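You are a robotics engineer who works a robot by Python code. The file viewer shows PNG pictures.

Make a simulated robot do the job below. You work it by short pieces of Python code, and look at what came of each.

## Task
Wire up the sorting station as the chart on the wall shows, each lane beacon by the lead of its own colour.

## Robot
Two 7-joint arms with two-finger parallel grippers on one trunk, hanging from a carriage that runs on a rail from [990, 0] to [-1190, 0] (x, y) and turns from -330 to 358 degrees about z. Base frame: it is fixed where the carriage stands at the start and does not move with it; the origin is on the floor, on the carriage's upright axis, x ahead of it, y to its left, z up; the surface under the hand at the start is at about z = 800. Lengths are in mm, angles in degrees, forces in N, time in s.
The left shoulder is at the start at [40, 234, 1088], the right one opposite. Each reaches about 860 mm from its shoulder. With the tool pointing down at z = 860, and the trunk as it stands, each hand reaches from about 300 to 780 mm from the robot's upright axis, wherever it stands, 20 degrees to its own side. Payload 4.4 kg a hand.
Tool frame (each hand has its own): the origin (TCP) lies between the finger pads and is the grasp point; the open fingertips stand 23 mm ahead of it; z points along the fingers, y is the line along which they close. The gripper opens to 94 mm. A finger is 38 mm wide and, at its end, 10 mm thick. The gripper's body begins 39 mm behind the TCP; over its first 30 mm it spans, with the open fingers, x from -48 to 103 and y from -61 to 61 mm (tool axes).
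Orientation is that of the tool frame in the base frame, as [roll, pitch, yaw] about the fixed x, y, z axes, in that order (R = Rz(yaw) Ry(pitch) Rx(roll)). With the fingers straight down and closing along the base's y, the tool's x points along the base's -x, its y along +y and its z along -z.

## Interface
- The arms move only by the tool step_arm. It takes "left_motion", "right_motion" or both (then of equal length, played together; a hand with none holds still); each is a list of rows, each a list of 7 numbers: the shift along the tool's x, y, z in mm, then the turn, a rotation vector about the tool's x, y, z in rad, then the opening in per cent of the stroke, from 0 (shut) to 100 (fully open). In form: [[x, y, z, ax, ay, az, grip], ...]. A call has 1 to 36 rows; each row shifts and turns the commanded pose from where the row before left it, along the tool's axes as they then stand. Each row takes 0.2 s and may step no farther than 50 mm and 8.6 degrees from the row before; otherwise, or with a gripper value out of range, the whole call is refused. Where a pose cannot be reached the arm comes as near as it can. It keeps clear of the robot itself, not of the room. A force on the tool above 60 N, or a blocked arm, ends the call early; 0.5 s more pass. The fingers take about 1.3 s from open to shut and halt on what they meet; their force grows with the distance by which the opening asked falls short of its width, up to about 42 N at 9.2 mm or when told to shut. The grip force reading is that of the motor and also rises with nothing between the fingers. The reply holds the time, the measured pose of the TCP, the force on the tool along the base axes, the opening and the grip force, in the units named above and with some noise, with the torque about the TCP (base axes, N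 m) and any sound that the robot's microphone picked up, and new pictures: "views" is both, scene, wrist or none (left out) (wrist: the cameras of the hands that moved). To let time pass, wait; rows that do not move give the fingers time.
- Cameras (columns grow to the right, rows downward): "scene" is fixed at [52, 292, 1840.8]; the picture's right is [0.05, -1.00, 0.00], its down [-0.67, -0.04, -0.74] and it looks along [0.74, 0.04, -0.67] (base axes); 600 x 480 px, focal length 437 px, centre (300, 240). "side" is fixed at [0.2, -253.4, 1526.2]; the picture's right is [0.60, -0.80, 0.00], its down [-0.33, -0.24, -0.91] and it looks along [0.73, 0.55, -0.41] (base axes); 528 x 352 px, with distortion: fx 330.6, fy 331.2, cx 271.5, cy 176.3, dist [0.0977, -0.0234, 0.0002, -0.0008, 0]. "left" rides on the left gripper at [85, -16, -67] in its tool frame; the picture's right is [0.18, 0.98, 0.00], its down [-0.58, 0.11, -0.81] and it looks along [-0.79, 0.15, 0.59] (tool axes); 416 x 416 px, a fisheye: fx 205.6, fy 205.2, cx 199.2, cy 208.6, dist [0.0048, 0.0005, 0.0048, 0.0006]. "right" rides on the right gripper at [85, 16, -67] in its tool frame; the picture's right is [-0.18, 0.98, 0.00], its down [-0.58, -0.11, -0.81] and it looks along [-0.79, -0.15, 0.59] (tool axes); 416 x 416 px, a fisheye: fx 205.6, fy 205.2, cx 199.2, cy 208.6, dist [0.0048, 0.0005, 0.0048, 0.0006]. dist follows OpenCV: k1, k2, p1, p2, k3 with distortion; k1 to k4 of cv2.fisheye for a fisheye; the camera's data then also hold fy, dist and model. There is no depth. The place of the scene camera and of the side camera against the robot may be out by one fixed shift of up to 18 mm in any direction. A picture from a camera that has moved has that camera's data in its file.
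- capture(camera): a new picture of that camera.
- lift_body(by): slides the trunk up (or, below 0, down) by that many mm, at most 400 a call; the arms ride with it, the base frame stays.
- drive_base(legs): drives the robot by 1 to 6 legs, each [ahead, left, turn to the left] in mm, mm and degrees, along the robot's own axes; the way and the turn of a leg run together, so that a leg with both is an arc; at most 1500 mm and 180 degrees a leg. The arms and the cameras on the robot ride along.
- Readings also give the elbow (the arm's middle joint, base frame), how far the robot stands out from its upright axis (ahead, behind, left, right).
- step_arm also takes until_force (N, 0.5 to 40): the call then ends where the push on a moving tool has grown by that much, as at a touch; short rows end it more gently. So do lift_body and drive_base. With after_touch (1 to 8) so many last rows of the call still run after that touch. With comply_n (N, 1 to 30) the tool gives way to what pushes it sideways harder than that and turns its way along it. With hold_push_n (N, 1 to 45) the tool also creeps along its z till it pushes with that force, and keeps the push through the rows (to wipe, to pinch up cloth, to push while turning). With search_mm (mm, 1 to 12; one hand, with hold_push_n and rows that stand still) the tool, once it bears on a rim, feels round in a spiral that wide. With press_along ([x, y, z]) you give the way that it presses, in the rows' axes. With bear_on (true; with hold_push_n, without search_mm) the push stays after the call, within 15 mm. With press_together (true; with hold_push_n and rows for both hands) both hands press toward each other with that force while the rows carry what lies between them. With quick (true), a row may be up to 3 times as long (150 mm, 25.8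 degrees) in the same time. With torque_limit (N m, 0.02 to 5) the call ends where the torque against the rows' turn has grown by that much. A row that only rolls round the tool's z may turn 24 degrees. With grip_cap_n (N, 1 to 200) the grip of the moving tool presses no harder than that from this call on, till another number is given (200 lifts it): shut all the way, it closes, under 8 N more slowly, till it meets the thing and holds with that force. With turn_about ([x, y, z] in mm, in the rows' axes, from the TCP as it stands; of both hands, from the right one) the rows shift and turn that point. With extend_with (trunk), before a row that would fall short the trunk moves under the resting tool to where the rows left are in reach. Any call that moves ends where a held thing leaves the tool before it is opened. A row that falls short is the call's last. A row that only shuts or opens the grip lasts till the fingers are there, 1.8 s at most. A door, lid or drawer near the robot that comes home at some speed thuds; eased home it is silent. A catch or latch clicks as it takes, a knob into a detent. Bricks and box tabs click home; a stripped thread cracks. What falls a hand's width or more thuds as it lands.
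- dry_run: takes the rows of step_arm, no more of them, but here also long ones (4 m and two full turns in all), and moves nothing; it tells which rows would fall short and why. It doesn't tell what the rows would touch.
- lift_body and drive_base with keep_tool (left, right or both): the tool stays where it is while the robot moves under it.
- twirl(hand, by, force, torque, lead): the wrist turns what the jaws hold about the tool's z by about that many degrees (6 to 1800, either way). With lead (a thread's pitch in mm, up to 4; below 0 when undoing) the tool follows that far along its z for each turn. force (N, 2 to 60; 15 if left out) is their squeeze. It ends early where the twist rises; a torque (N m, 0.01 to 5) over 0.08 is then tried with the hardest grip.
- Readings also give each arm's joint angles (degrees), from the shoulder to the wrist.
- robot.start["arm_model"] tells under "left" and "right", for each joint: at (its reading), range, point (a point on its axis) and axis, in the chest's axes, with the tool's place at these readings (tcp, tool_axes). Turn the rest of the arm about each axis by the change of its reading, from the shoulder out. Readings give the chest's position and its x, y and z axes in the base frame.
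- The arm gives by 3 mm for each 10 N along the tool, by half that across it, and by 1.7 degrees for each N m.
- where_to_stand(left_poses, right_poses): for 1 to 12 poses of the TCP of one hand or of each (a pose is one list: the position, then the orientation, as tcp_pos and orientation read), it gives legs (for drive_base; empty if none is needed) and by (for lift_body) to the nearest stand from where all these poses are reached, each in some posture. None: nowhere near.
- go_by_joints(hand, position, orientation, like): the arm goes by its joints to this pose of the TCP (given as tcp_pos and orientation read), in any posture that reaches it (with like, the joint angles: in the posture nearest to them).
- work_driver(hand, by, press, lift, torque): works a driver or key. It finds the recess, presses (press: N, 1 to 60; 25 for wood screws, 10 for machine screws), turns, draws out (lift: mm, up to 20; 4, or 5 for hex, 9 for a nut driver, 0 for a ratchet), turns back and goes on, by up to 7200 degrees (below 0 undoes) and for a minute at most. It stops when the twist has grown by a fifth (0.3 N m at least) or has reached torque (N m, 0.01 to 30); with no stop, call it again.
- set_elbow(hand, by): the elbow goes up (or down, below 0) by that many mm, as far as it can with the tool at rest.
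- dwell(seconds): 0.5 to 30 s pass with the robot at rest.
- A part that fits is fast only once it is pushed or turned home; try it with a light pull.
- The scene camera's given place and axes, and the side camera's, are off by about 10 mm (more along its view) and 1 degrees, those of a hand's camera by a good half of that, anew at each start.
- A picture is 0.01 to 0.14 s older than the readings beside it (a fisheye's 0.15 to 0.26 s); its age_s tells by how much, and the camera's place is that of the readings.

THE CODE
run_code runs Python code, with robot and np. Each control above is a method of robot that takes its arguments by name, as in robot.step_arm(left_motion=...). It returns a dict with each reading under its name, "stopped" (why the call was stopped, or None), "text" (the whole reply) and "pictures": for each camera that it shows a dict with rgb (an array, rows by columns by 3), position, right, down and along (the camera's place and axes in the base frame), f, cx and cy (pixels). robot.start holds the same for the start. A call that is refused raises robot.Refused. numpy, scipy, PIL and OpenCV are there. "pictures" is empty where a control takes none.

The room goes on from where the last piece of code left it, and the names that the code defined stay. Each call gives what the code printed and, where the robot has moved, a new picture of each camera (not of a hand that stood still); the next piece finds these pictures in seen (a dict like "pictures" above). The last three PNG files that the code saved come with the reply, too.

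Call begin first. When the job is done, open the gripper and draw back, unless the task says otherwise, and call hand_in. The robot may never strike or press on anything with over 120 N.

Request:
begin()

```text
The code runs in /workdir/runs/start0.
t: 0.0
left_tcp_pos: [410.8, 307.9, 1194.4]
left_orientation: [179.9, 0.0, 180.0]
left_force: [0.6, 0.1, 1.0]
left_wrist_torque: [0.0, 0.03, 0.0]
left_width: 94.0
left_grip_force: 0.0
left_joint angles: [120.4, 58.0, -82.8, 108.0, 117.6, -115.2, 57.3]
left_elbow: [232.6, 536.1, 1203.7]
right_tcp_pos: [573.9, -43.5, 1224.0]
right_orientation: [180.0, 0.0, 180.0]
right_force: [0.2, 1.0, 1.6]
right_wrist_torque: [-0.02, 0.0, 0.0]
right_width: 94.2
right_grip_force: 0.1
right_joint angles: [113.3, 9.4, -77.5, 59.2, -77.2, 115.2, -124.8]
right_elbow: [383.0, -267.1, 1244.2]
trunk travel left (down, up): [-225.0, 545.0]
robot x, y, heading: [2.4, 0.7, -0.0]
stands out: [627.0, 94.0, 609.0, 344.0]
chest position: [0.5, -0.7, 1088.2]
chest axes: [[1.0, 0.0, 0.0], [0.0, 1.0, 0.0], [0.0, 0.0, 1.0]]
at 0 s; pictures: scene, right, left, side
```

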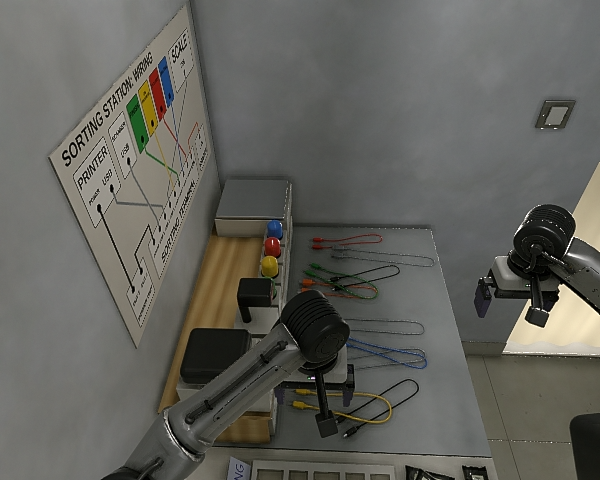

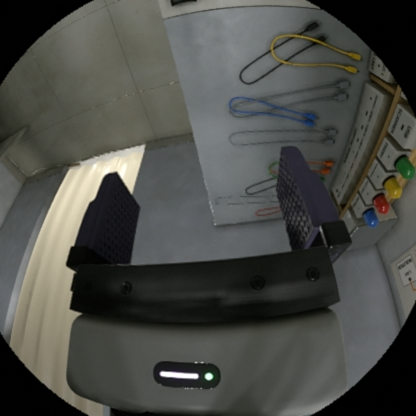

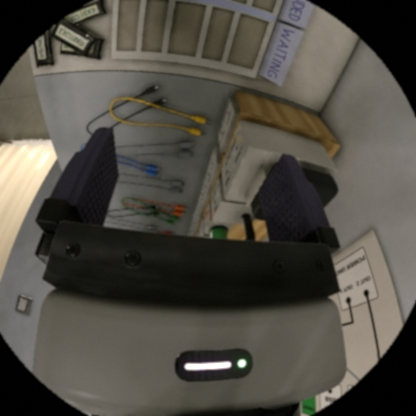

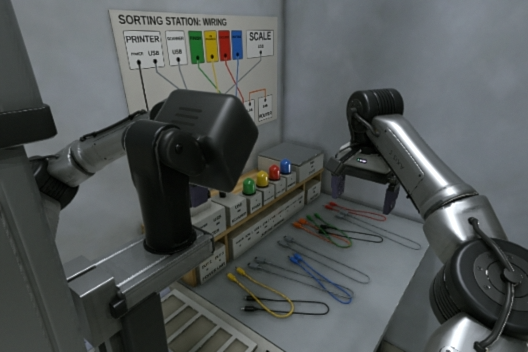

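```python
import numpy as np, cv2, json, time
from PIL import Image
s=robot.start
print(s.keys())
for k,v in s.items():
    if k not in('pictures','text'): print(k,v)
for k,p in s['pictures'].items():
    print(k,{a:b for a,b in p.items() if a!='rgb'})
def save(img,name,scale=1,crop=None):
    if crop is not None:
        x0,y0,x1,y1=crop; img=img[y0:y1,x0:x1]
    im=cv2.resize(img,None,fx=scale,fy=scale,interpolation=cv2.INTER_CUBIC)
    Image.fromarray(im).save(name)
save(s['pictures']['scene']['rgb'],'a.png',2.5)
save(s['pictures']['side']['rgb'],'b.png',3)
```

```text
dict_keys(['stopped', 'text', 't', 'left_tcp_pos', 'left_orientation', 'left_force', 'left_wrist_torque', 'left_width', 'left_grip_force', 'left_joint angles', 'left_elbow', 'right_tcp_pos', 'right_orientation', 'right_force', 'right_wrist_torque', 'right_width', 'right_grip_force', 'right_joint angles', 'right_elbow', 'trunk travel left (down, up)', 'robot x, y, heading', 'stands out', 'chest position', 'chest axes', 'pictures', 'arm_model'])
stopped None
t 0.0
left_tcp_pos [410.8, 307.9, 1194.4]
left_orientation [179.9, 0.0, 180.0]
left_force [0.6, 0.1, 1.0]
left_wrist_torque [0.0, 0.03, 0.0]
left_width 94.0
left_grip_force 0.0
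left_joint angles [120.4, 58.0, -82.8, 108.0, 117.6, -115.2, 57.3]
left_elbow [232.6, 536.1, 1203.7]
right_tcp_pos [573.9, -43.5, 1224.0]
right_orientation [180.0, 0.0, 180.0]
right_force [0.2, 1.0, 1.6]
right_wrist_torque [-0.02, 0.0, 0.0]
right_width 94.2
right_grip_force 0.1
right_joint angles [113.3, 9.4, -77.5, 59.2, -77.2, 115.2, -124.8]
right_elbow [383.0, -267.1, 1244.2]
trunk travel left (down, up) [-225.0, 545.0]
robot x, y, heading [2.4, 0.7, -0.0]
stands out [627.0, 94.0, 609.0, 344.0]
chest position [0.5, -0.7, 1088.2]
chest axes [[1.0, 0.0, 0.0], [0.0, 1.0, 0.0], [0.0, 0.0, 1.0]]
arm_model {'left': {'at': [120.41, 58.04, -82.79, 108.02, 117.65, -115.17, 57.33], 'range': [[-66.0, 170.0], [-23.0, 147.0], [-147.0, 147.0], [2.0, 144.0], [-164.0, 164.0], [-115.0, 115.0], [-172.0, 172.0]], 'point': [[40.0, 161.4, 0.0], [40.0, 234.4, 0.0], [91.3, 329.7, 30.1], [231.7, 535.7, 117.1], [302.6, 476.5, 174.5], [410.8, 307.8, 268.6], [410.7, 307.9, 213.6]], 'axis': [[0.0, -1.0, 0.0], [-0.5061, 0.0, 0.8625], [-0.4565, -0.8484, -0.2679], [0.5939, -0.0664, -0.8018], [-0.4888, 0.7618, -0.4252], [-0.8417, -0.54, 0.0], [0.0001, -0.0001, 1.0]], 'slides': [False, False, False, False, False, False, False], 'tcp': [410.7, 307.9, 106.6], 'tool_axes': [[-1.0, -0.0002, 0.0001], [-0.0002, 1.0, 0.0001], [-0.0001, 0.0001, -1.0]]}, 'right': {'at': [113.29, 9.42, -77.46, 59.21, -77.19, 115.16, -124.77], 'range': [[-66.0, 170.0], [-23.0, 147.0], [-147.0, 147.0], [2.0, 144.0], [-164.0, 164.0], [-115.0, 115.0], [-172.0, 172.0]], 'point': [[40.0, -161.4, 0.0], [40.0, -234.3, 0.0], [141.8, -252.7, 43.8], [381.2, -265.6, 154.3], [458.4, -207.9, 204.9], [572.6, -43.4, 299.0], [572.6, -43.4, 244.0]], 'axis': [[0.0, -1.0, 0.0], [0.3954, 0.0, -0.9185], [0.9061, -0.1638, 0.3901], [-0.4187, -0.2141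, 0.8825], [0.5161, 0.7435, 0.4252], [-0.8214, 0.5703, 0.0], [0.0001, 0.0, -1.0]], 'slides': [False, False, False, False, False, False, False], 'tcp': [572.6, -43.4, 137.0], 'tool_axes': [[-1.0, 0.0, -0.0001], [0.0, 1.0, 0.0], [0.0001, 0.0, -1.0]]}}
scene {'position': array([  52. ,  292. , 1840.8]), 'right': array([ 0.0534, -0.9986,  0.    ]), 'down': array([-0.6721, -0.036 , -0.7396]), 'along': array([ 0.7385,  0.0395, -0.6731]), 'f': 437.0, 'cx': 300.0, 'cy': 240.0, 'age_s': 0.032}
right {'position': array([ 487.3,  -25. , 1293.3]), 'right': array([1.837e-01, 9.830e-01, 3.000e-04]), 'down': array([ 0.5816, -0.1089,  0.8061]), 'along': array([ 0.7924, -0.1479, -0.5918]), 'f': 205.6, 'cx': 199.2, 'cy': 208.6, 'fy': 205.2, 'dist': array([0.0048, 0.0005, 0.0048, 0.0006]), 'model': 'fisheye', 'age_s': 0.232}
left {'position': array([ 324.8,  291.4, 1261.3]), 'right': array([-0.1843,  0.9829,  0.0014]), 'down': array([0.5814, 0.1078, 0.8064]), 'along': array([ 0.7924,  0.1495, -0.5914]), 'f': 205.6, 'cx': 199.2, 'cy': 208.6, 'fy': 205.2, 'dist': array([0.0048, 0.0005, 0.0048, 0.0006]), 'model': 'fisheye', 'age_s': 0.194}
side {'position': array([ 2.0000e-01, -2.5340e+02,  1.5262e+03]), 'right': array([ 0.6002, -0.7998,  0.    ]), 'down': array([-0.3264, -0.2449, -0.913 ]), 'along': array([ 0.7302,  0.548 , -0.408 ]), 'f': 330.6, 'cx': 271.5, 'cy': 176.3, 'fy': 331.2, 'dist': array([ 0.0977, -0.0234,  0.0002, -0.0008,  0.    ]), 'model': 'radial', 'age_s': 0.049}
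at 0 s; pictures: a.png, b.png
```

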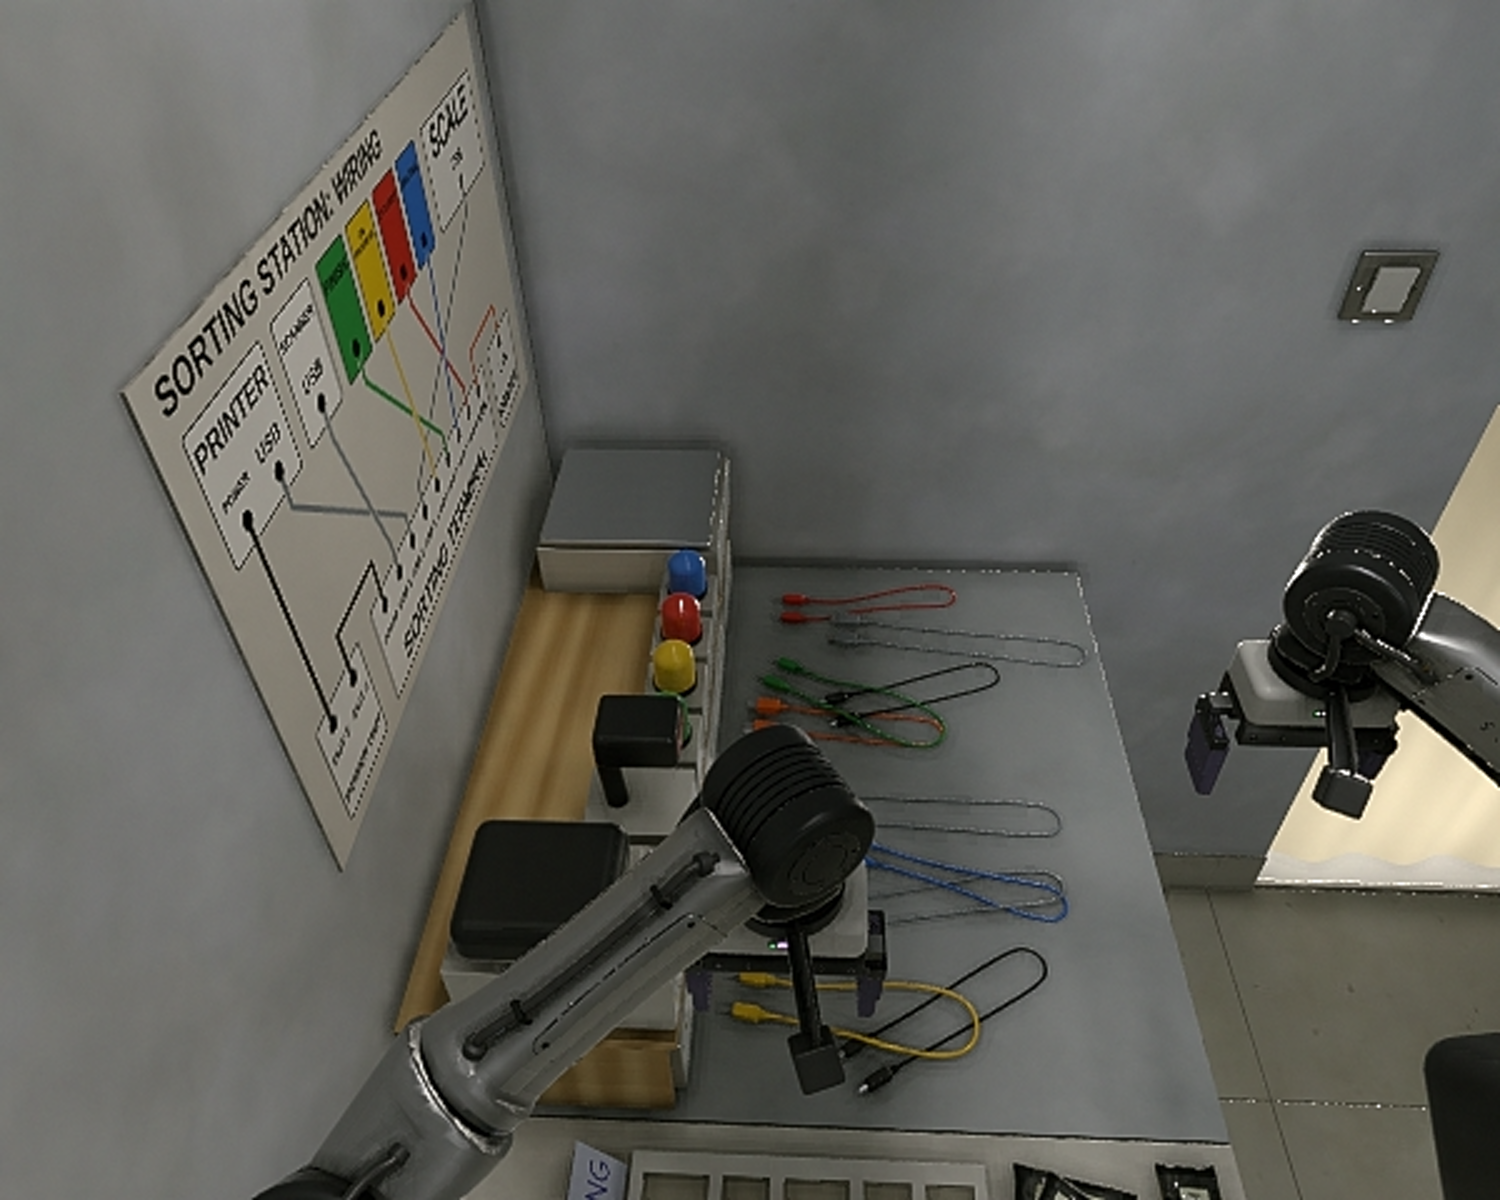

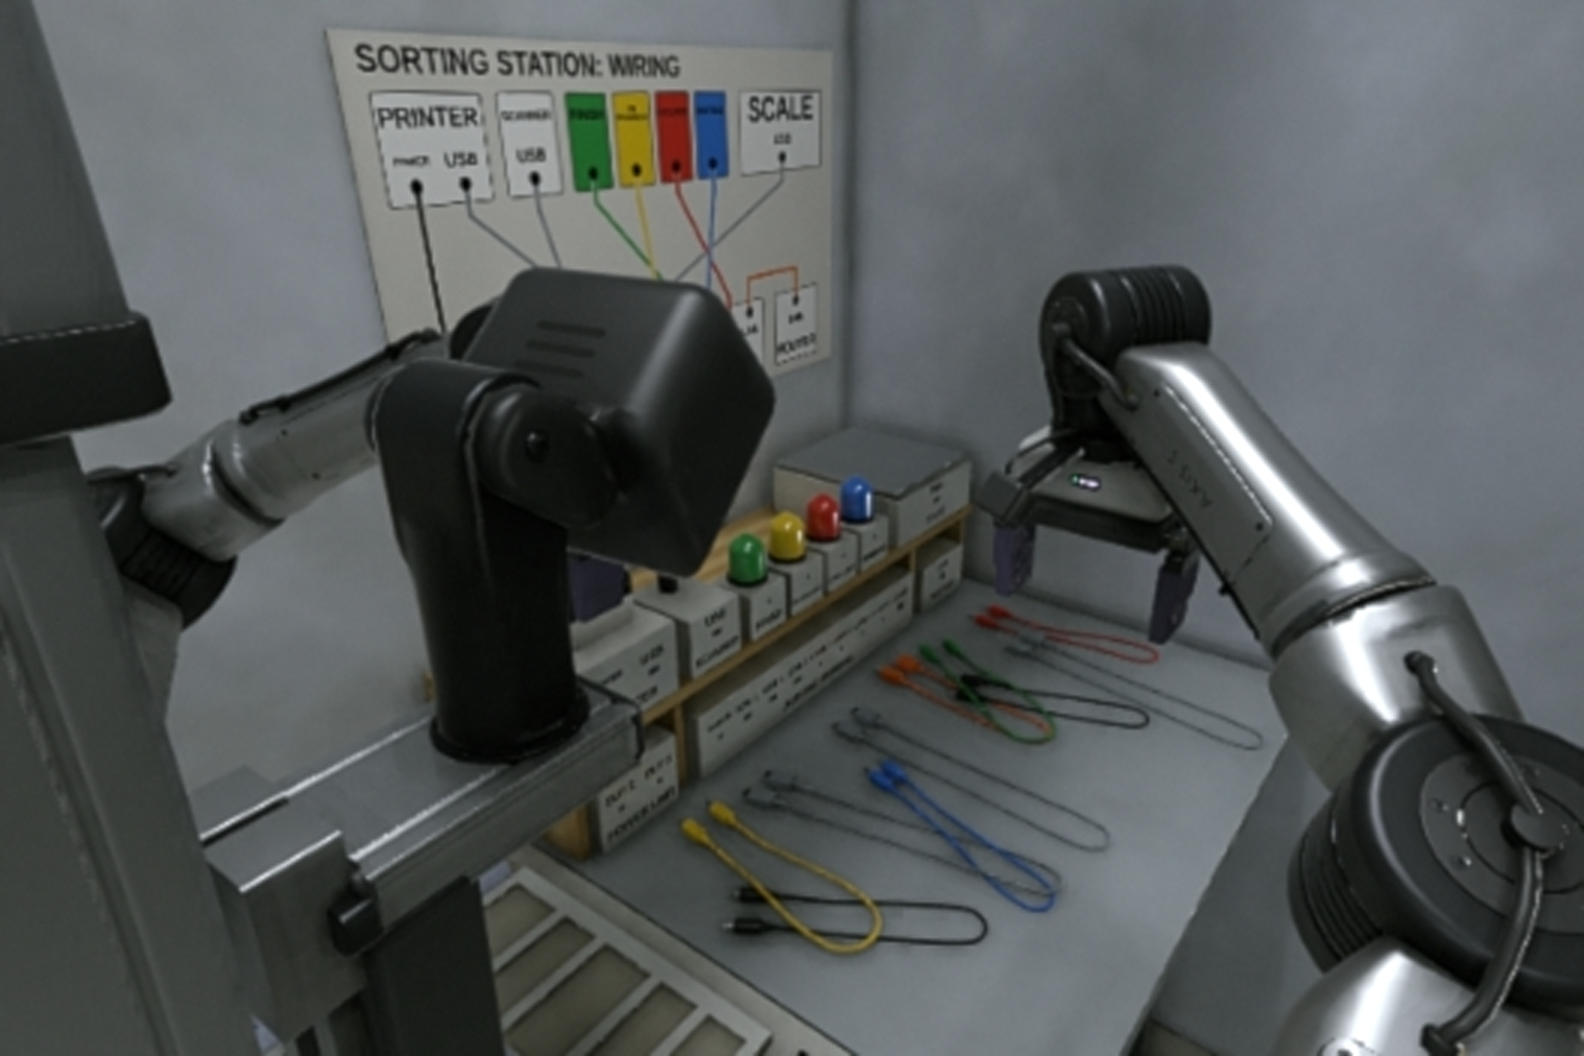

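```python
from scipy.spatial.transform import Rotation as Rot
from scipy.optimize import least_squares
np.set_printoptions(precision=2,suppress=True,linewidth=150)
def camR(p):
    R=np.array([p['right'],p['down'],p['along']],float).T
    u,_,vt=np.linalg.svd(R); return u@vt
def Kof(p): return np.array([[p['f'],0,p['cx']],[0,p.get('fy',p['f']),p['cy']],[0,0,1.]])
def proj(p,P):
    P=np.atleast_2d(np.array(P,float)); c=(P-p['position'])@camR(p)
    m=p.get('model')
    fx=p['f'];fy=p.get('fy',fx)
    if m=='fisheye':
        r=np.hypot(c[:,0],c[:,1]); th=np.arctan2(r,c[:,2]); k=p['dist']
        td=th*(1+k[0]*th**2+k[1]*th**4+k[2]*th**6+k[3]*th**8)
        sc=td/np.maximum(r,1e-9)
        return np.stack([fx*c[:,0]*sc+p['cx'],fy*c[:,1]*sc+p['cy']],1)
    x=c[:,0]/c[:,2];y=c[:,1]/c[:,2]
    if m=='radial':
        k1,k2,p1,p2,k3=p['dist'];r2=x*x+y*y;d=1+k1*r2+k2*r2**2+k3*r2**3
        x,y=x*d+2*p1*x*y+p2*(r2+2*x*x),y*d+p1*(r2+2*y*y)+2*p2*x*y
    return np.stack([fx*x+p['cx'],fy*y+p['cy']],1)
def ray(p,uv):
    uv=np.atleast_2d(np.array(uv,float)); m=p.get('model');fx=p['f'];fy=p.get('fy',fx)
    x=(uv[:,0]-p['cx'])/fx;y=(uv[:,1]-p['cy'])/fy
    if m=='fisheye':
        td=np.hypot(x,y);th=td.copy();k=p['dist']
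        for i in range(10):
            f=th*(1+k[0]*th**2+k[1]*th**4+k[2]*th**6+k[3]*th**8)-td
            df=1+3*k[0]*th**2+5*k[1]*th**4+7*k[2]*th**6+9*k[3]*th**8
            th-=f/df
        sc=np.sin(th)/np.maximum(td,1e-9); c=np.stack([x*sc,y*sc,np.cos(th)],1)
    else:
        if m=='radial':
            q=cv2.undistortPoints(uv.reshape(-1,1,2),Kof(p),np.array(p['dist'])).reshape(-1,2);x,y=q[:,0],q[:,1]
        c=np.stack([x,y,np.ones_like(x)],1);c/=np.linalg.norm(c,axis=1)[:,None]
    return c@camR(p).T
def hit(p,uv,axis,val):
    d=ray(p,uv);o=np.array(p['position'],float);t=(val-o[axis])/d[:,axis]
    return o+d*t[:,None]
def tri(obs):
    A=np.zeros((3,3));b=np.zeros(3)
    for p,uv in obs:
        d=ray(p,uv)[0];M=np.eye(3)-np.outer(d,d);A+=M;b+=M@p['position']
    X=np.linalg.solve(A,b)
    return X,[float(np.linalg.norm(proj(p,X)[0]-uv)) for p,uv in obs]
sc=s['pictures']['scene'];sd=s['pictures']['side']
print(hit(sc,np.array([[1080,572],[1228,1140],[680,1105],[730,570],[790,600],[745,1012],[870,1085]])/2.5,2,800))
for a,b in [((790,600),(995,612)),((745,1012),(695,830)),((870,1085),(745,927)),((686,560),(857,485)),((673,650),(787,520)),((122,392),(326,30)),((720,452),(968,455)),((540,545),(775,463))]:
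    print(tri([(sc,np.array(a)/2.5),(sd,np.array(b)/3)]))
```

```text
[[1280.18 -123.62  800.  ]
 [ 482.58 -124.06  800.  ]
 [ 487.23  381.06  800.  ]
 [1257.39  385.7   800.  ]
 [1197.02  296.54  800.  ]
 [ 582.04  325.35  800.  ]
 [ 515.56  202.45  800.  ]]
(array([1164.47,  295.93,  830.88]), [0.3117876092533355, 0.2487621423130356])
(array([565.82, 323.61, 835.74]), [0.8206124282018604, 0.6529602646592226])
(array([503.68, 204.38, 831.98]), [1.0578387122736497, 0.9053123315240297])
(array([ 974.  ,  411.42, 1059.47]), [0.7295126425225306, 0.5300938630047071])
(array([ 829.79,  410.77, 1061.73]), [0.6079520631771888, 0.43713380788665823])
(array([ 508.02,  628.53, 1552.54]), [1.695573077243439, 0.8577459950723624])
(array([1231.37,  392.5 , 1028.52]), [1.0427811099977793, 0.7822500535750166])
(array([1022.44,  586.88, 1035.06]), [1.1638941026543006, 0.7953964167040496])
at 0 s; pictures: none, as the robot has not moved
```

```python
S={'r':s}
LOG=[]
def upd(r):
    S['r']=r; LOG.append({k:v for k,v in r.items() if k not in('pictures','text')}); return r
def Rof(o): return Rot.from_euler('xyz',o,degrees=True).as_matrix()
def oof(R): return Rot.from_matrix(R).as_euler('xyz',degrees=True).tolist()
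def pose(h,r=None):
    r=r or S['r']; return np.array(r[h+'_tcp_pos'],float),Rof(r[h+'_orientation'])
GR={'left':100,'right':100}
def rows_between(p0,R0,p1,R1,g,step=40,rstep=8,nmin=1):
    rv=Rot.from_matrix(R0.T@R1).as_rotvec()
    n=max(nmin,int(np.ceil(np.linalg.norm(p1-p0)/step)),int(np.ceil(np.degrees(np.linalg.norm(rv))/rstep)))
    rows=[];R=R0.copy()
    for i in range(n):
        d=R.T@((p1-p0)/n); rows.append([*map(float,d),*map(float,rv/n),float(g)]); R=R@Rot.from_rotvec(rv/n).as_matrix()
    return rows
def brief(r,h=None):
    for hh in ([h] if h else ['left','right']):
        print(hh[0],'p',r[hh+'_tcp_pos'],'o',r[hh+'_orientation'],'F',r[hh+'_force'],'w',r[hh+'_width'],'gf',r[hh+'_grip_force'],'el',r[hh+'_elbow'],'q',np.round(r[hh+'_joint angles']).astype(int).tolist())
    if r['stopped']: print('STOPPED',r['stopped'])
def goto(h,p=None,R=None,g=None,step=40,rstep=8,nmin=1,quiet=False,**kw):
    p0,R0=pose(h)
    if g is not None: GR[h]=g
    p=p0 if p is None else np.array(p,float); R=R0 if R is None else R
    rows=rows_between(p0,R0,p,R,GR[h],step,rstep,nmin)
    for i in range(0,len(rows),36):
        r=upd(robot.step_arm(**{h+'_motion':rows[i:i+36]},**kw))
        if r['stopped']: break
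    if not quiet or r['stopped']: brief(r,h)
    return r
def dry(h,p,R):
    p0,R0=pose(h)
    rows=rows_between(p0,R0,np.array(p,float),R,GR[h],50,8.5)
    return robot.dry_run(**{h+'_motion':rows[:36]})
def frame(z,x):
    z=np.array(z,float);z/=np.linalg.norm(z);x=np.array(x,float);x=x-z*(x@z);x/=np.linalg.norm(x)
    return np.stack([x,np.cross(z,x),z],1)
AM=s['arm_model']
def fk(h,q,cp=None,cR=None):
    m=AM[h];R=np.eye(3);t=np.zeros(3);pts=[]
    for i in range(7):
        a=np.array(m['axis'][i]);a=a/np.linalg.norm(a);P=np.array(m['point'][i])
        pts.append(R@P+t)
        Ri=Rot.from_rotvec(a*np.radians(q[i]-m['at'][i])).as_matrix()
        t=R@(P-Ri@P)+t;R=R@Ri
    p=R@np.array(m['tcp'])+t;Rt=R@np.array(m['tool_axes']).T
    pts=np.array(pts)
    if cp is not None:
        return cR@p+cp,cR@Rt,pts@cR.T+cp
    return p,Rt,pts
for h in('left','right'):
    print(fk(h,[0]*7))
    print(fk(h,[90,0,0,90,0,0,0]))
def cap(c):
    r=robot.capture(camera=c); return r['pictures'][c]
r=robot.capture(camera='right');print(r.keys(),r['text'])
```

```text
(array([  39.76,  234.34, -862.08]), array([[-1.,  0., -0.],
       [ 0.,  1., -0.],
       [ 0., -0., -1.]]), array([[  40.  ,  161.4 ,    0.  ],
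       [  40.  ,  234.4 ,    0.  ],
       [  39.99,  234.38, -112.34],
       [  71.27,  234.43, -374.52],
       [  39.99,  234.41, -478.67],
       [  39.91,  234.38, -700.08],
       [  39.77,  234.35, -755.08]]))
(array([446.03, 234.32, 518.83]), array([[ 1., -0.,  0.],
       [ 0.,  1., -0.],
       [-0.,  0.,  1.]]), array([[ 40.  , 161.4 ,   0.  ],
       [ 40.  , 234.4 ,   0.  ],
       [152.34, 234.38,  -0.01],
       [414.52, 234.43,  31.27],
       [445.8 , 234.41, 135.42],
       [445.88, 234.37, 356.83],
       [446.02, 234.34, 411.83]]))
(array([  40.  , -234.42, -862.  ]), array([[-1.,  0.,  0.],
       [ 0.,  1.,  0.],
       [-0.,  0., -1.]]), array([[  40.  , -161.4 ,    0.  ],
       [  40.  , -234.3 ,    0.  ],
       [  39.98, -234.31, -112.34],
       [  71.2 , -234.4 , -374.47],
       [  39.93, -234.4 , -478.74],
       [  39.97, -234.42, -700.  ],
       [  39.99, -234.42, -755.  ]]))
(array([ 445.67, -234.3 ,  518.73]), array([[ 1.,  0., -0.],
       [-0.,  1.,  0.],
       [ 0., -0.,  1.]]), array([[  40.  , -161.4 ,    0.  ],
       [  40.  , -234.3 ,    0.  ],
       [ 152.34, -234.31,   -0.02],
       [ 414.47, -234.4 ,   31.2 ],
       [ 445.74, -234.38,  135.47],
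       [ 445.71, -234.34,  356.73],
       [ 445.69, -234.33,  411.73]]))
dict_keys(['stopped', 'text', 'taken', 'pictures']) taken
at 0 s; pictures: none, as the robot has not moved
```

```python
R=frame([0.45,0.85,0.2],[0,0,1])
r=dry('right',[660,170,1330],R);print(r['text'])
R2=frame([0.45,0.85,0.45],[0,0,-1])
R2=frame([0.35,0.9,-0.45],[0,0,-1])
r=dry('right',[660,170,1330],R2);print(r['text'])
```

```text
every row is in reach
right hand would fall short: row 9, 10, 11 (row 9: joint 7 at its end (1 is at the shoulder); short by 23.0 mm and 8.0 degrees; another posture of the arm reaches the last pose; with extend_with the robot looks for a place from which the rows are in reach)
at 0 s; pictures: scene, side
```

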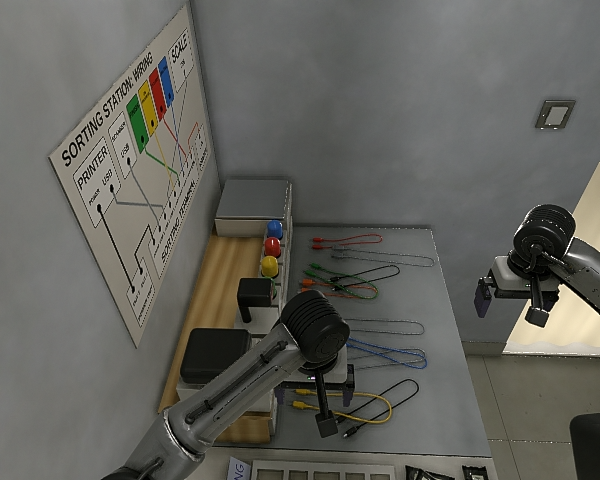

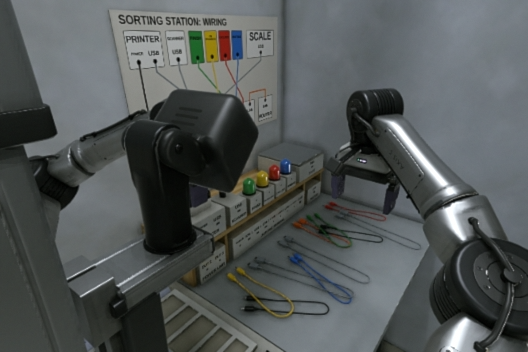

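```python
r=goto('right',[660,170,1330],R)
def rect(p,origin,ex,ey,w,h,ppm):
    u,v=np.meshgrid(np.arange(int(w*ppm))/ppm,np.arange(int(h*ppm))/ppm)
    P=np.array(origin,float)+u.reshape(-1,1)*np.array(ex,float)+v.reshape(-1,1)*np.array(ey,float)
    uv=proj(p,P).astype(np.float32)
    return cv2.remap(p['rgb'],uv[:,0].reshape(u.shape),uv[:,1].reshape(u.shape),cv2.INTER_CUBIC)
p=cap('right')
save(rect(p,[450,630,1600],[1,0,0],[0,0,-1],800,520,1.5),'a.png')
```

```text
r p [658.4, 170.7, 1329.2] o [-0.5, -78.0, -117.6] F [0.1, 0.0, 0.5] w 94.2 gf 0.0 el [399.7, -222.1, 1195.8] q [106, 2, -80, 59, -54, 5, -27]
at 4 s; pictures: scene, right, side, a.png
```

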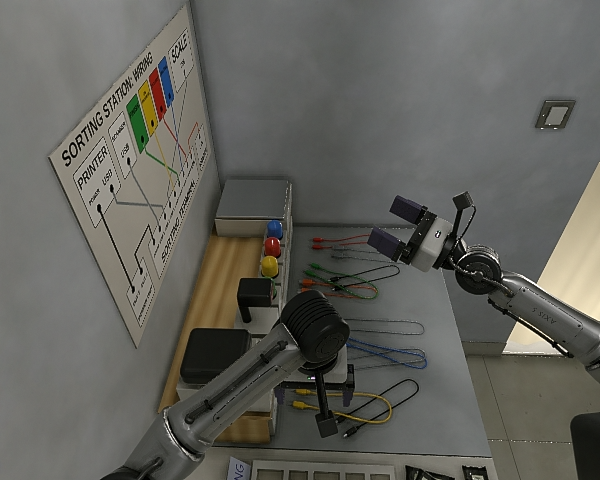

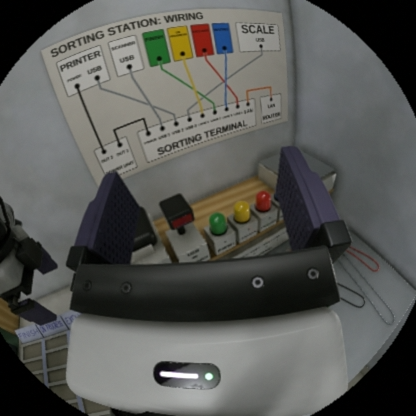

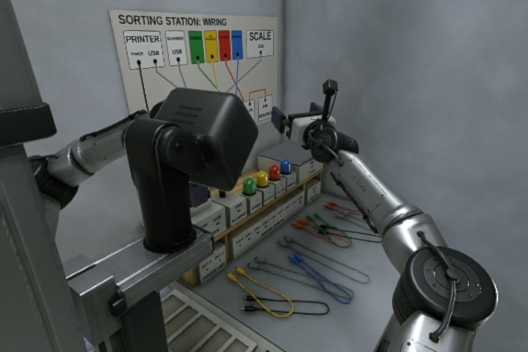

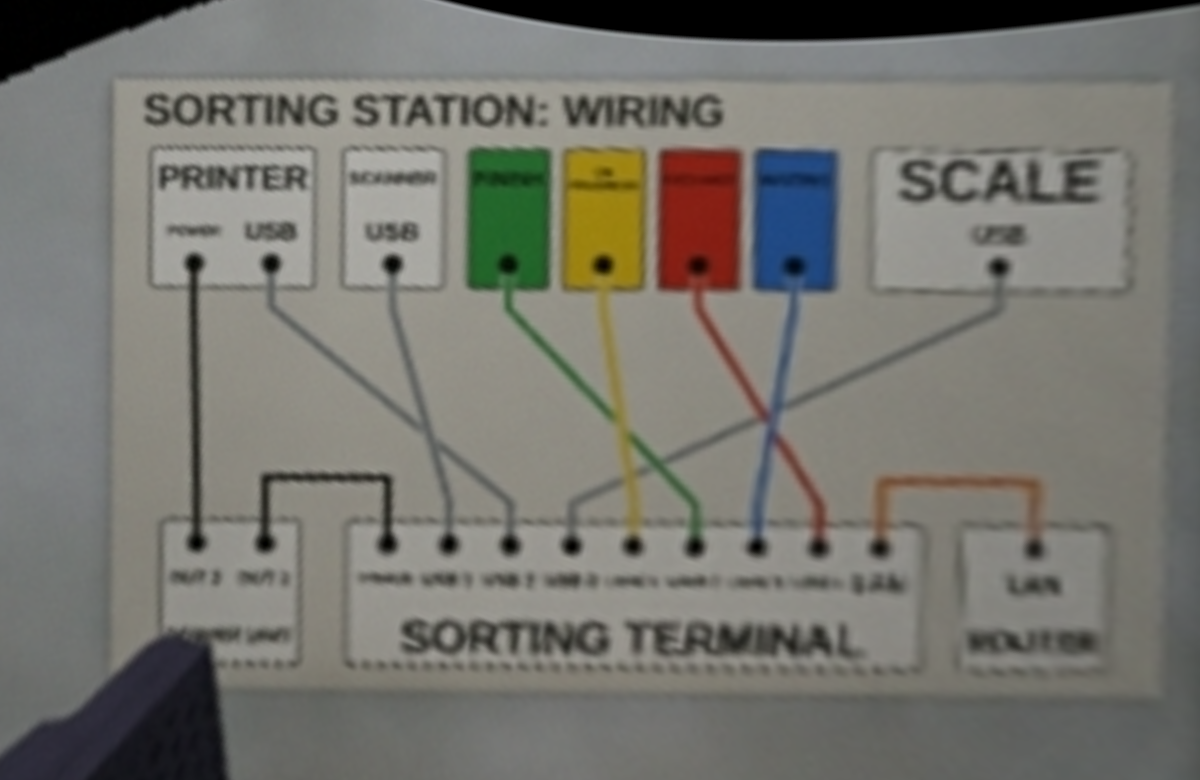

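```python
R=frame([-0.7,0.7,-0.1],[0,0,1])
print(dry('right',[540,60,1220],R)['text'])
```

```text
every row is in reach
at 4 s; pictures: scene, side
```

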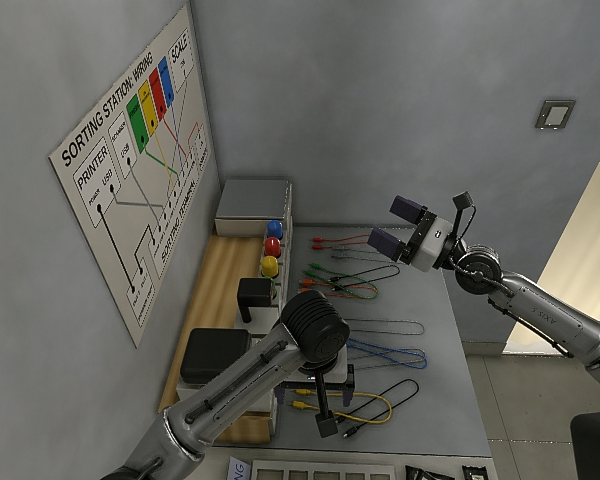

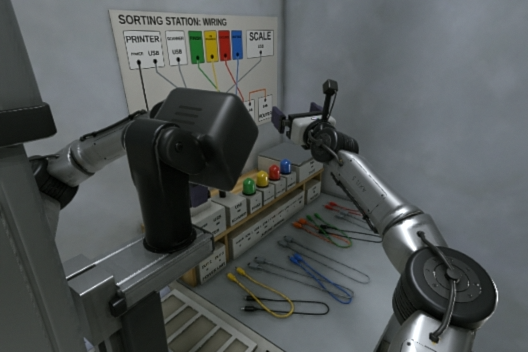

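```python
if 'every row' in dry('right',[540,60,1220],R)['text']:
    r=goto('right',[540,60,1220],R)
    p=cap('right');save(p['rgb'],'a.png',2.5)
```

```text
r p [539.2, 58.5, 1222.1] o [-177.1, -84.1, 132.2] F [-0.3, 0.2, -1.2] w 94.2 gf 0.1 el [413.4, -231.6, 1096.8] q [88, 3, -51, 52, -31, 96, -62]
at 7 s; pictures: scene, right, side, a.png
```

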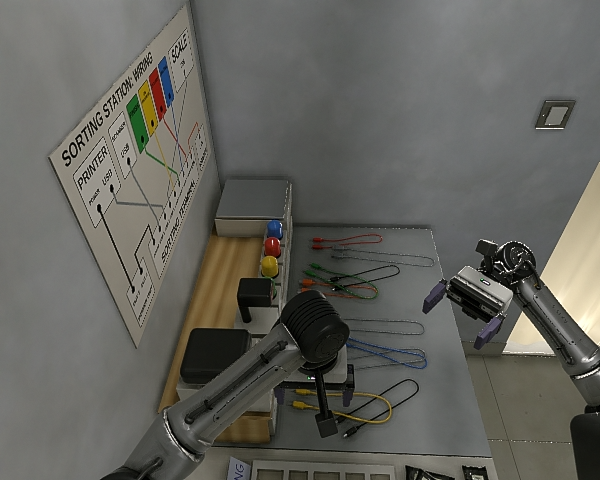

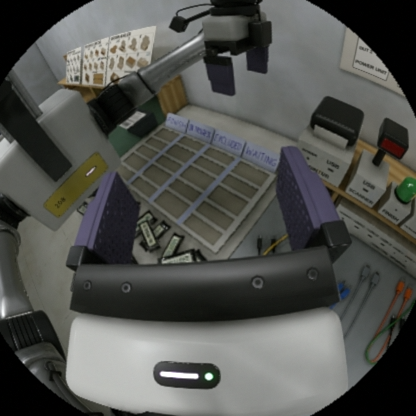

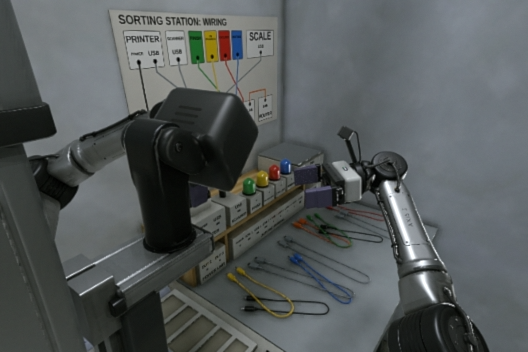

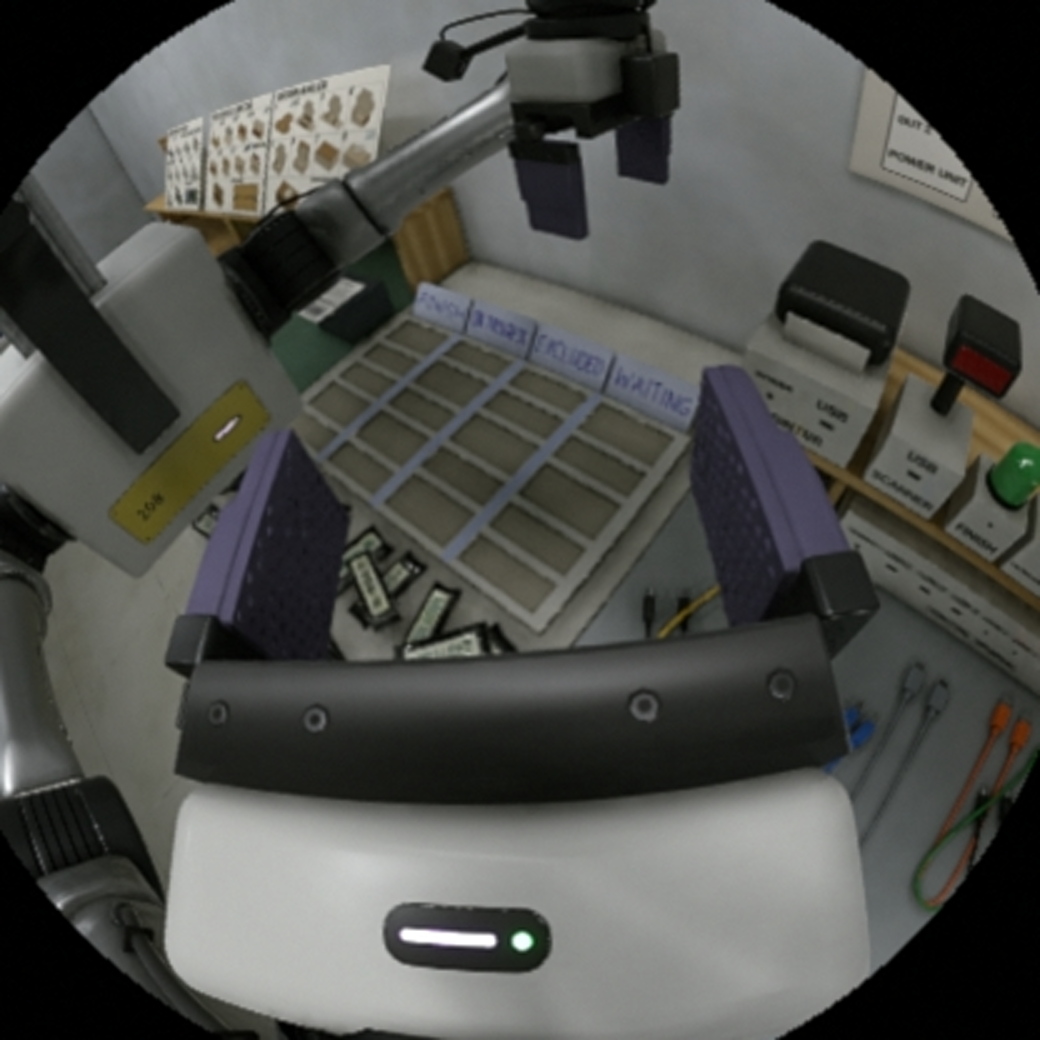

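```python
def Rz(a): return Rot.from_euler('z',a,degrees=True).as_matrix()
def work(a,yaw=0):
    a=np.radians(a); return Rz(yaw)@frame([0,np.sin(a),-np.cos(a)],[0,np.cos(a),np.sin(a)])
RNG=np.array(AM['left']['range'])
def ik(h,p,R,cp,cR,q0,wq=0.02):
    def f(q):
        a,b,_=fk(h,q,cp,cR)
        return np.r_[a-p,Rot.from_matrix(b.T@R).as_rotvec()*300,wq*(q-q0)]
    o=least_squares(f,np.clip(q0,RNG[:,0]+2,RNG[:,1]-2),bounds=(RNG[:,0]+1,RNG[:,1]-1),max_nfev=60)
    return o.x,np.linalg.norm(o.fun[:6]),fk(h,o.x,cp,cR)[2]
for hd,xc,zc in [(90,600,1400),(60,550,1350),(45,500,1300),(30,450,1300)]:
  for h in ['right','left']:
    print('stand',hd,xc,zc,h)
    for P in [(550,350,850),(850,350,850),(850,350,990),(1130,350,850),(850,250,840)]:
        q0=np.array([40,20,0,70,0,0,0.]) 
        q,e,pts=ik(h,np.array(P,float),work(58),np.array([xc,0,zc]),Rz(hd),q0)
        print('  ',P,q.round(),round(e,1),'elbow',pts[3].round())
```

```text
stand 90 600 1400 right
   (550, 350, 850) [  6.   5. -69.  82. -52. -65. -93.] 0.0 elbow [ 838.   88. 1027.]
   (850, 350, 850) [ -5.  42. -53. 101. -48. -46. -84.] 0.0 elbow [1065.   31. 1103.]
   (850, 350, 990) [ -0.  55. -56. 128. -32. -62. -95.] 0.0 elbow [1125.   57. 1162.]
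   (1130, 350, 850) [-24.  38.   2.  80. -63.   8. -79.] 0.0 elbow [1068.  -50. 1120.]
   (850, 250, 840) [-22.  40. -46. 104. -63. -45. -78.] 0.0 elbow [1060.  -53. 1114.]
stand 90 600 1400 left
   (550, 350, 850) [  2.  18. -64.  93. -50. -61. -93.] 0.0 elbow [ 275.   66. 1036.]
   (850, 350, 850) [ 21. -22. -90.  46. -39. -71. -76.] 23.5 elbow [ 535.  158. 1086.]
   (850, 350, 990) [ 23. -20. -85.  71. -36. -88. -95.] 0.0 elbow [ 525.  177. 1089.]
   (1130, 350, 850) [ 22. -22. -90.  57. -35. -61. -84.] 259.3 elbow [ 535.  166. 1089.]
   (850, 250, 840) [  9. -22. -90.  49. -51. -76. -75.] 17.4 elbow [ 535.   91. 1068.]
stand 60 550 1350 right
   (550, 350, 850) [  18.    2.  -89.   86.  -37.  -60. -104.] 0.0 elbow [815.  31. 994.]
   (850, 350, 850) [ 31.  35. -84.  96. -27. -37. -98.] 0.0 elbow [1022.  -29. 1074.]
   (850, 350, 990) [  43.   42.  -85.  119.   -7.  -51. -109.] 0.0 elbow [1074.  -18. 1134.]
   (1130, 350, 850) [ 28.  41. -54.  66. -68.  11. -63.] 0.0 elbow [1050.  -61. 1097.]
   (850, 250, 840) [ 15.  43. -75. 106. -37. -35. -98.] 0.0 elbow [1019. -128. 1069.]
stand 60 550 1350 left
   (550, 350, 850) [-12.  23. -50. 110. -53. -81. -89.] 0.0 elbow [ 232.  169. 1000.]
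   (850, 350, 850) [ 20. -13. -63.  60. -46. -86. -81.] 0.0 elbow [ 534.  213. 1019.]
   (850, 350, 990) [  28.   -9.  -68.   85.  -37. -107.  -95.] 0.0 elbow [ 531.  266. 1032.]
   (1130, 350, 850) [ 46. -22. -90.  43.  -7. -74. -70.] 181.2 elbow [ 635.  278. 1119.]
   (850, 250, 840) [ 13. -19. -68.  58. -52. -91. -77.] 0.0 elbow [ 538.  154. 1015.]
stand 45 500 1300 right
   (550, 350, 850) [  33.    0. -102.   94.  -23.  -61. -105.] 0.0 elbow [814.  25. 983.]
   (850, 350, 850) [   8.    8.  -32.   93. -152.   40.  -20.] 0.0 elbow [ 774. -105.  934.]
   (850, 350, 990) [  18.   15.  -39.  112. -156.   58.    2.] 0.0 elbow [845. -93. 959.]
   (1130, 350, 850) [ 46.  24. -60.  47. -67.  27. -71.] 0.0 elbow [ 972.  -43. 1066.]
   (850, 250, 840) [  -5.   15.  -26.  105. -146.   39.  -27.] 0.0 elbow [ 752. -199.  934.]
stand 45 500 1300 left
   (550, 350, 850) [-15.  23. -44. 119. -53. -95. -90.] 0.0 elbow [224. 232. 953.]
   (850, 350, 850) [  26.   -5.  -61.   70.  -36. -100.  -81.] 0.0 elbow [532. 277. 975.]
   (850, 350, 990) [  29.   -6.  -55.   91.  -42. -114. -101.] 0.0 elbow [545. 287. 985.]
   (1130, 350, 850) [ 57. -22. -90.  30.   6. -77. -67.] 142.3 elbow [ 681.  273. 1116.]
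   (850, 250, 840) [  20.  -14.  -64.   67.  -44. -104.  -78.] 0.0 elbow [541. 209. 969.]
stand 30 450 1300 right
   (550, 350, 850) [  41.   -5. -110.   90.  -16.  -50. -105.] 0.1 elbow [ 775.  -11. 1014.]
   (850, 350, 850) [  27.    6.  -53.   76. -136.   32.  -22.] 0.0 elbow [ 771. -102.  974.]
   (850, 350, 990) [  35.   10.  -54.   96. -143.   49.   -3.] 0.0 elbow [ 820. -105. 1004.]
   (1130, 350, 850) [ 59.  -2. -75.  10. -41.  38. -95.] 47.7 elbow [ 863.   16. 1118.]
   (850, 250, 840) [  17.   17.  -48.   91. -134.   34.  -27.] 0.0 elbow [ 755. -199.  957.]
stand 30 450 1300 left
   (550, 350, 850) [ -16.   24.  -41.  120.  -51. -105.  -83.] 0.0 elbow [236. 300. 957.]
   (850, 350, 850) [  28.    2.  -54.   72.  -33. -105.  -78.] 0.0 elbow [540. 308. 977.]
   (850, 350, 990) [  26.   -3.  -41.   92.  -48. -114. -103.] 0.0 elbow [547. 283. 975.]
   (1130, 350, 850) [ 60. -22. -82.  11.   6. -72. -67.] 126.7 elbow [ 706.  223. 1136.]
   (850, 250, 840) [  23.   -9.  -53.   66.  -43. -107.  -76.] 0.0 elbow [547. 228. 970.]
at 7 s; pictures: none, as the robot has not moved
```

```python
def chest(r=None):
    r=r or S['r']; return np.array(r['chest position'],float),np.array(r['chest axes'],float).T
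def gojoints(h,q):
    cp,cR=chest(); p,R,pts=fk(h,q,cp,cR)
    print('target',p.round(),'elbow',pts[3].round())
    r=upd(robot.go_by_joints(hand=h,position=p.tolist(),orientation=oof(R),like=list(map(float,q)))); brief(r,h); return r
r=upd(robot.lift_body(by=310));print(r['text'])
r=gojoints('left',[5,12,0,115,0,-20,0])
print(r['stands out'])
```

```text
t: 10.9
left_tcp_pos: [409.8, 307.7, 1504.0]
left_orientation: [179.9, 0.0, 180.0]
left_force: [-0.6, 0.2, 1.0]
left_wrist_torque: [0.01, -0.02, 0.02]
left_width: 94.0
left_grip_force: 0.0
left_joint angles: [120.4, 57.9, -82.5, 107.8, 117.7, -115.5, 57.3]
left_elbow: [230.8, 531.8, 1515.1]
right_tcp_pos: [539.6, 56.8, 1531.5]
right_orientation: [-177.1, -84.1, 131.8]
right_force: [0.4, -1.0, 0.2]
right_wrist_torque: [0.02, -0.03, 0.05]
right_width: 94.2
right_grip_force: 0.0
right_joint angles: [88.7, 3.0, -51.7, 51.8, -30.6, 95.9, -61.9]
right_elbow: [415.1, -228.2, 1406.3]
trunk travel left (down, up): [-535.0, 235.0]
robot x, y, heading: [2.4, 0.7, -0.0]
stands out: [719.0, 94.0, 609.0, 314.0]
chest position: [-0.5, -0.3, 1395.6]
chest axes: [[1.0, 0.0, 0.0], [0.0, 1.0, 0.0], [0.0, 0.0, 1.0]]
target [ 560.  286. 1194.] elbow [ 103.  312. 1033.]
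l p [560.0, 285.9, 1193.1] o [49.6, 74.4, 49.8] F [-0.2, -0.5, -0.2] w 94.0 gf 0.0 el [214.4, 537.8, 1264.5] q [51, 59, -82, 115, -49, -62, 100]
[719.0, 94.0, 611.0, 317.0]
at 15 s; pictures: scene, right, left, side
```

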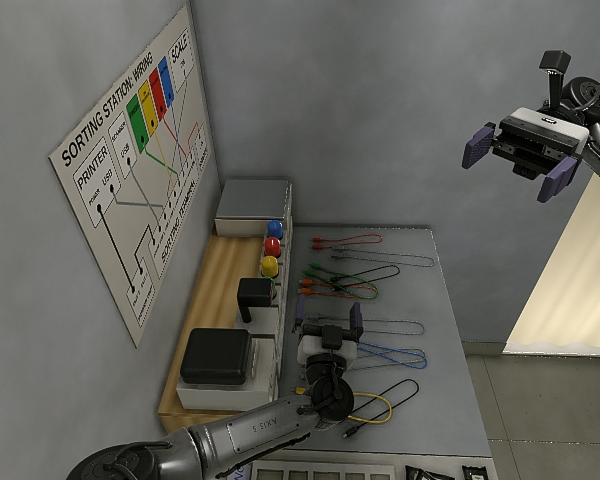

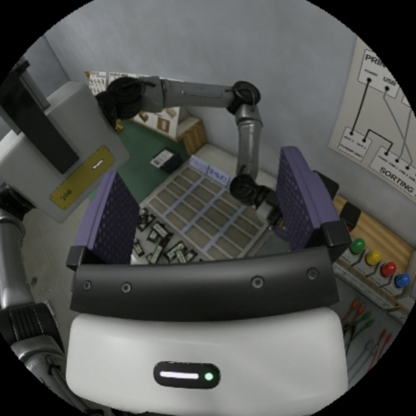

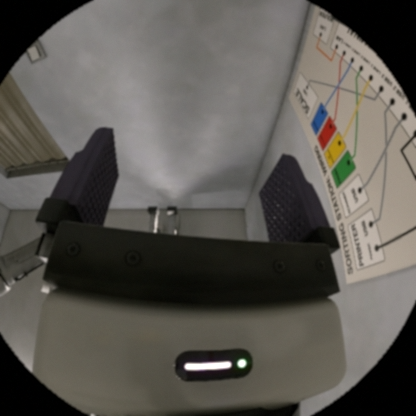

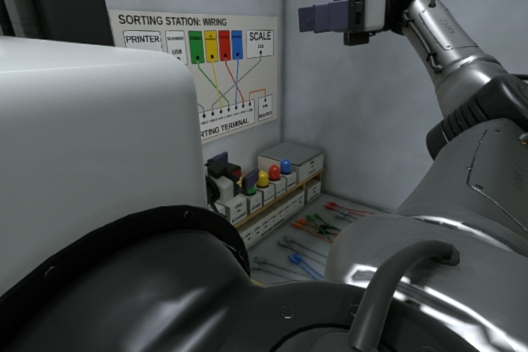

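```python
r=upd(robot.set_elbow(hand='left',by=-220));brief(r,'left');print(r['stands out'])
R=frame([0.7,-0.3,-0.6],[0,0,-1])
print(dry('left',[380,170,1080],R)['text'])
```

```text
l p [560.1, 285.7, 1194.7] o [50.0, 74.6, 49.7] F [0.3, 0.0, 0.3] w 94.0 gf 0.0 el [103.9, 364.3, 1050.0] q [5, 20, -7, 115, -21, -21, 27]
[719.0, 94.0, 431.0, 317.0]
every row is in reach
at 18 s; pictures: scene, side
```

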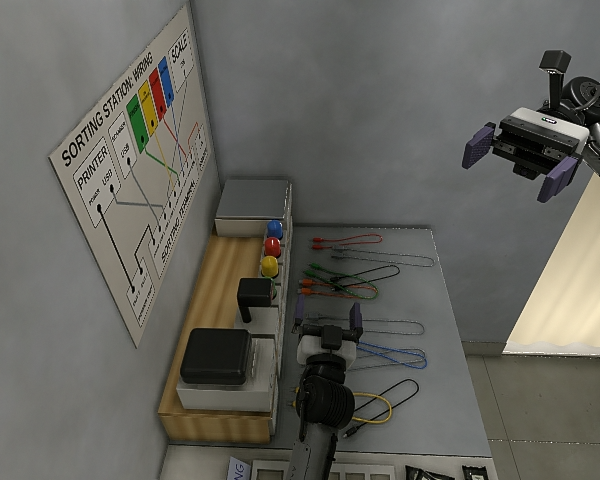

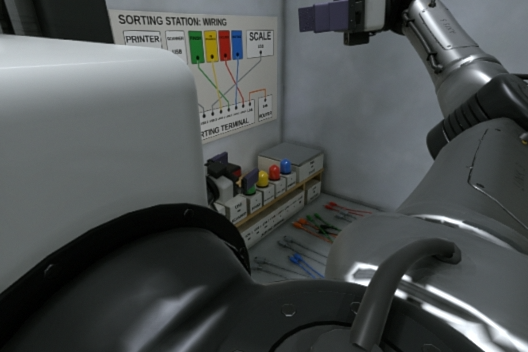

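```python
R=frame([0.5,-0.3,-0.8],[0,0,-1])
r=goto('left',[300,170,1050],R)
R=work(58,-75)
print(dry('right',[400,-120,1080],R)['text'])
r=goto('right',[400,-120,1080],R);print(r['stands out'])
```

```text
l p [299.5, 169.1, 1049.7] o [179.7, 36.1, 149.1] F [0.7, 0.0, -0.2] w 94.0 gf 0.1 el [15.3, 456.4, 1099.9] q [-10, 39, -31, 144, 15, -76, 21]
every row is in reach
r p [402.6, -122.1, 1077.7] o [179.9, -58.1, 15.1] F [0.1, -0.3, 0.3] w 94.2 gf 0.1 el [308.1, -466.1, 1272.8] q [67, 42, -116, 133, -12, -79, -78]
[446.0, 94.0, 542.0, 541.0]
at 25 s; pictures: scene, right, left, side
```

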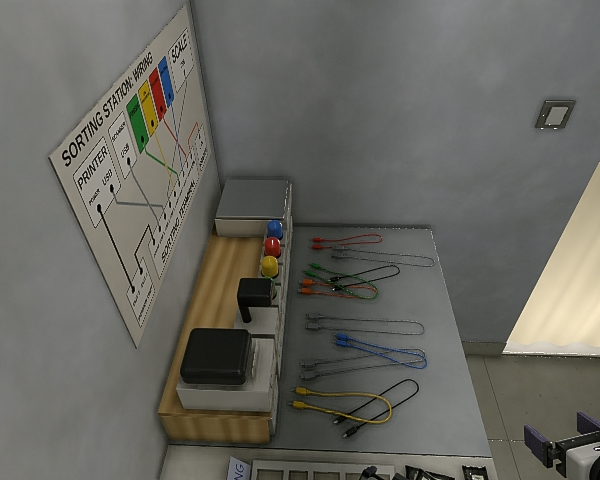

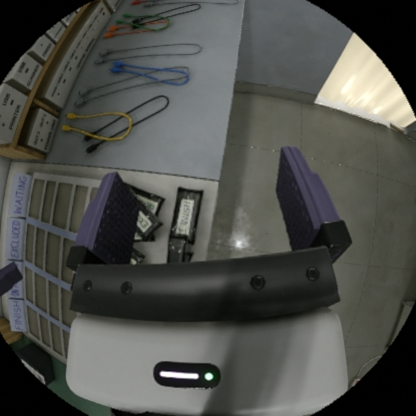

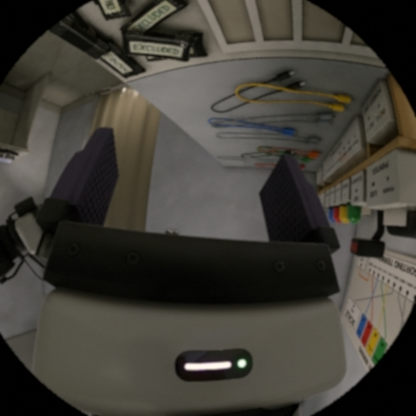

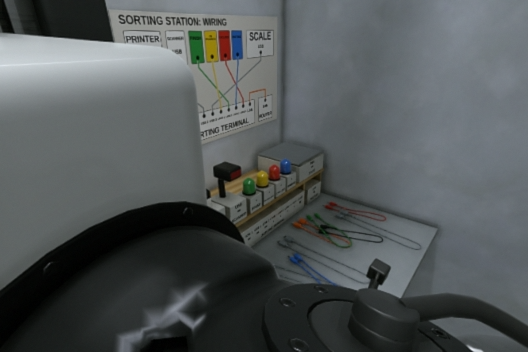

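```python
SC0=seen['scene'];SD0=seen['side']
r=upd(robot.drive_base(legs=[[300,0,0],[0,0,60]]));brief(r);print(r['robot x, y, heading'],r['chest position'],r['stands out'])
```

```text
l p [300.7, 344.8, 1049.3] o [179.8, 36.1, -150.3] F [0.0, 0.5, 0.0] w 94.0 gf 0.0 el [-92.9, 241.6, 1101.0] q [-10, 40, -32, 144, 15, -76, 22]
r p [604.5, 290.0, 1080.7] o [179.8, -58.0, 75.7] F [0.1, -0.3, 0.0] w 94.2 gf 0.1 el [854.9, 37.1, 1272.2] q [67, 42, -116, 133, -12, -79, -79]
[300.0, 1.7, 60.2] [300.4, 0.3, 1399.7] [446.0, 94.0, 541.0, 541.0]
at 30 s; pictures: scene, right, left, side
```

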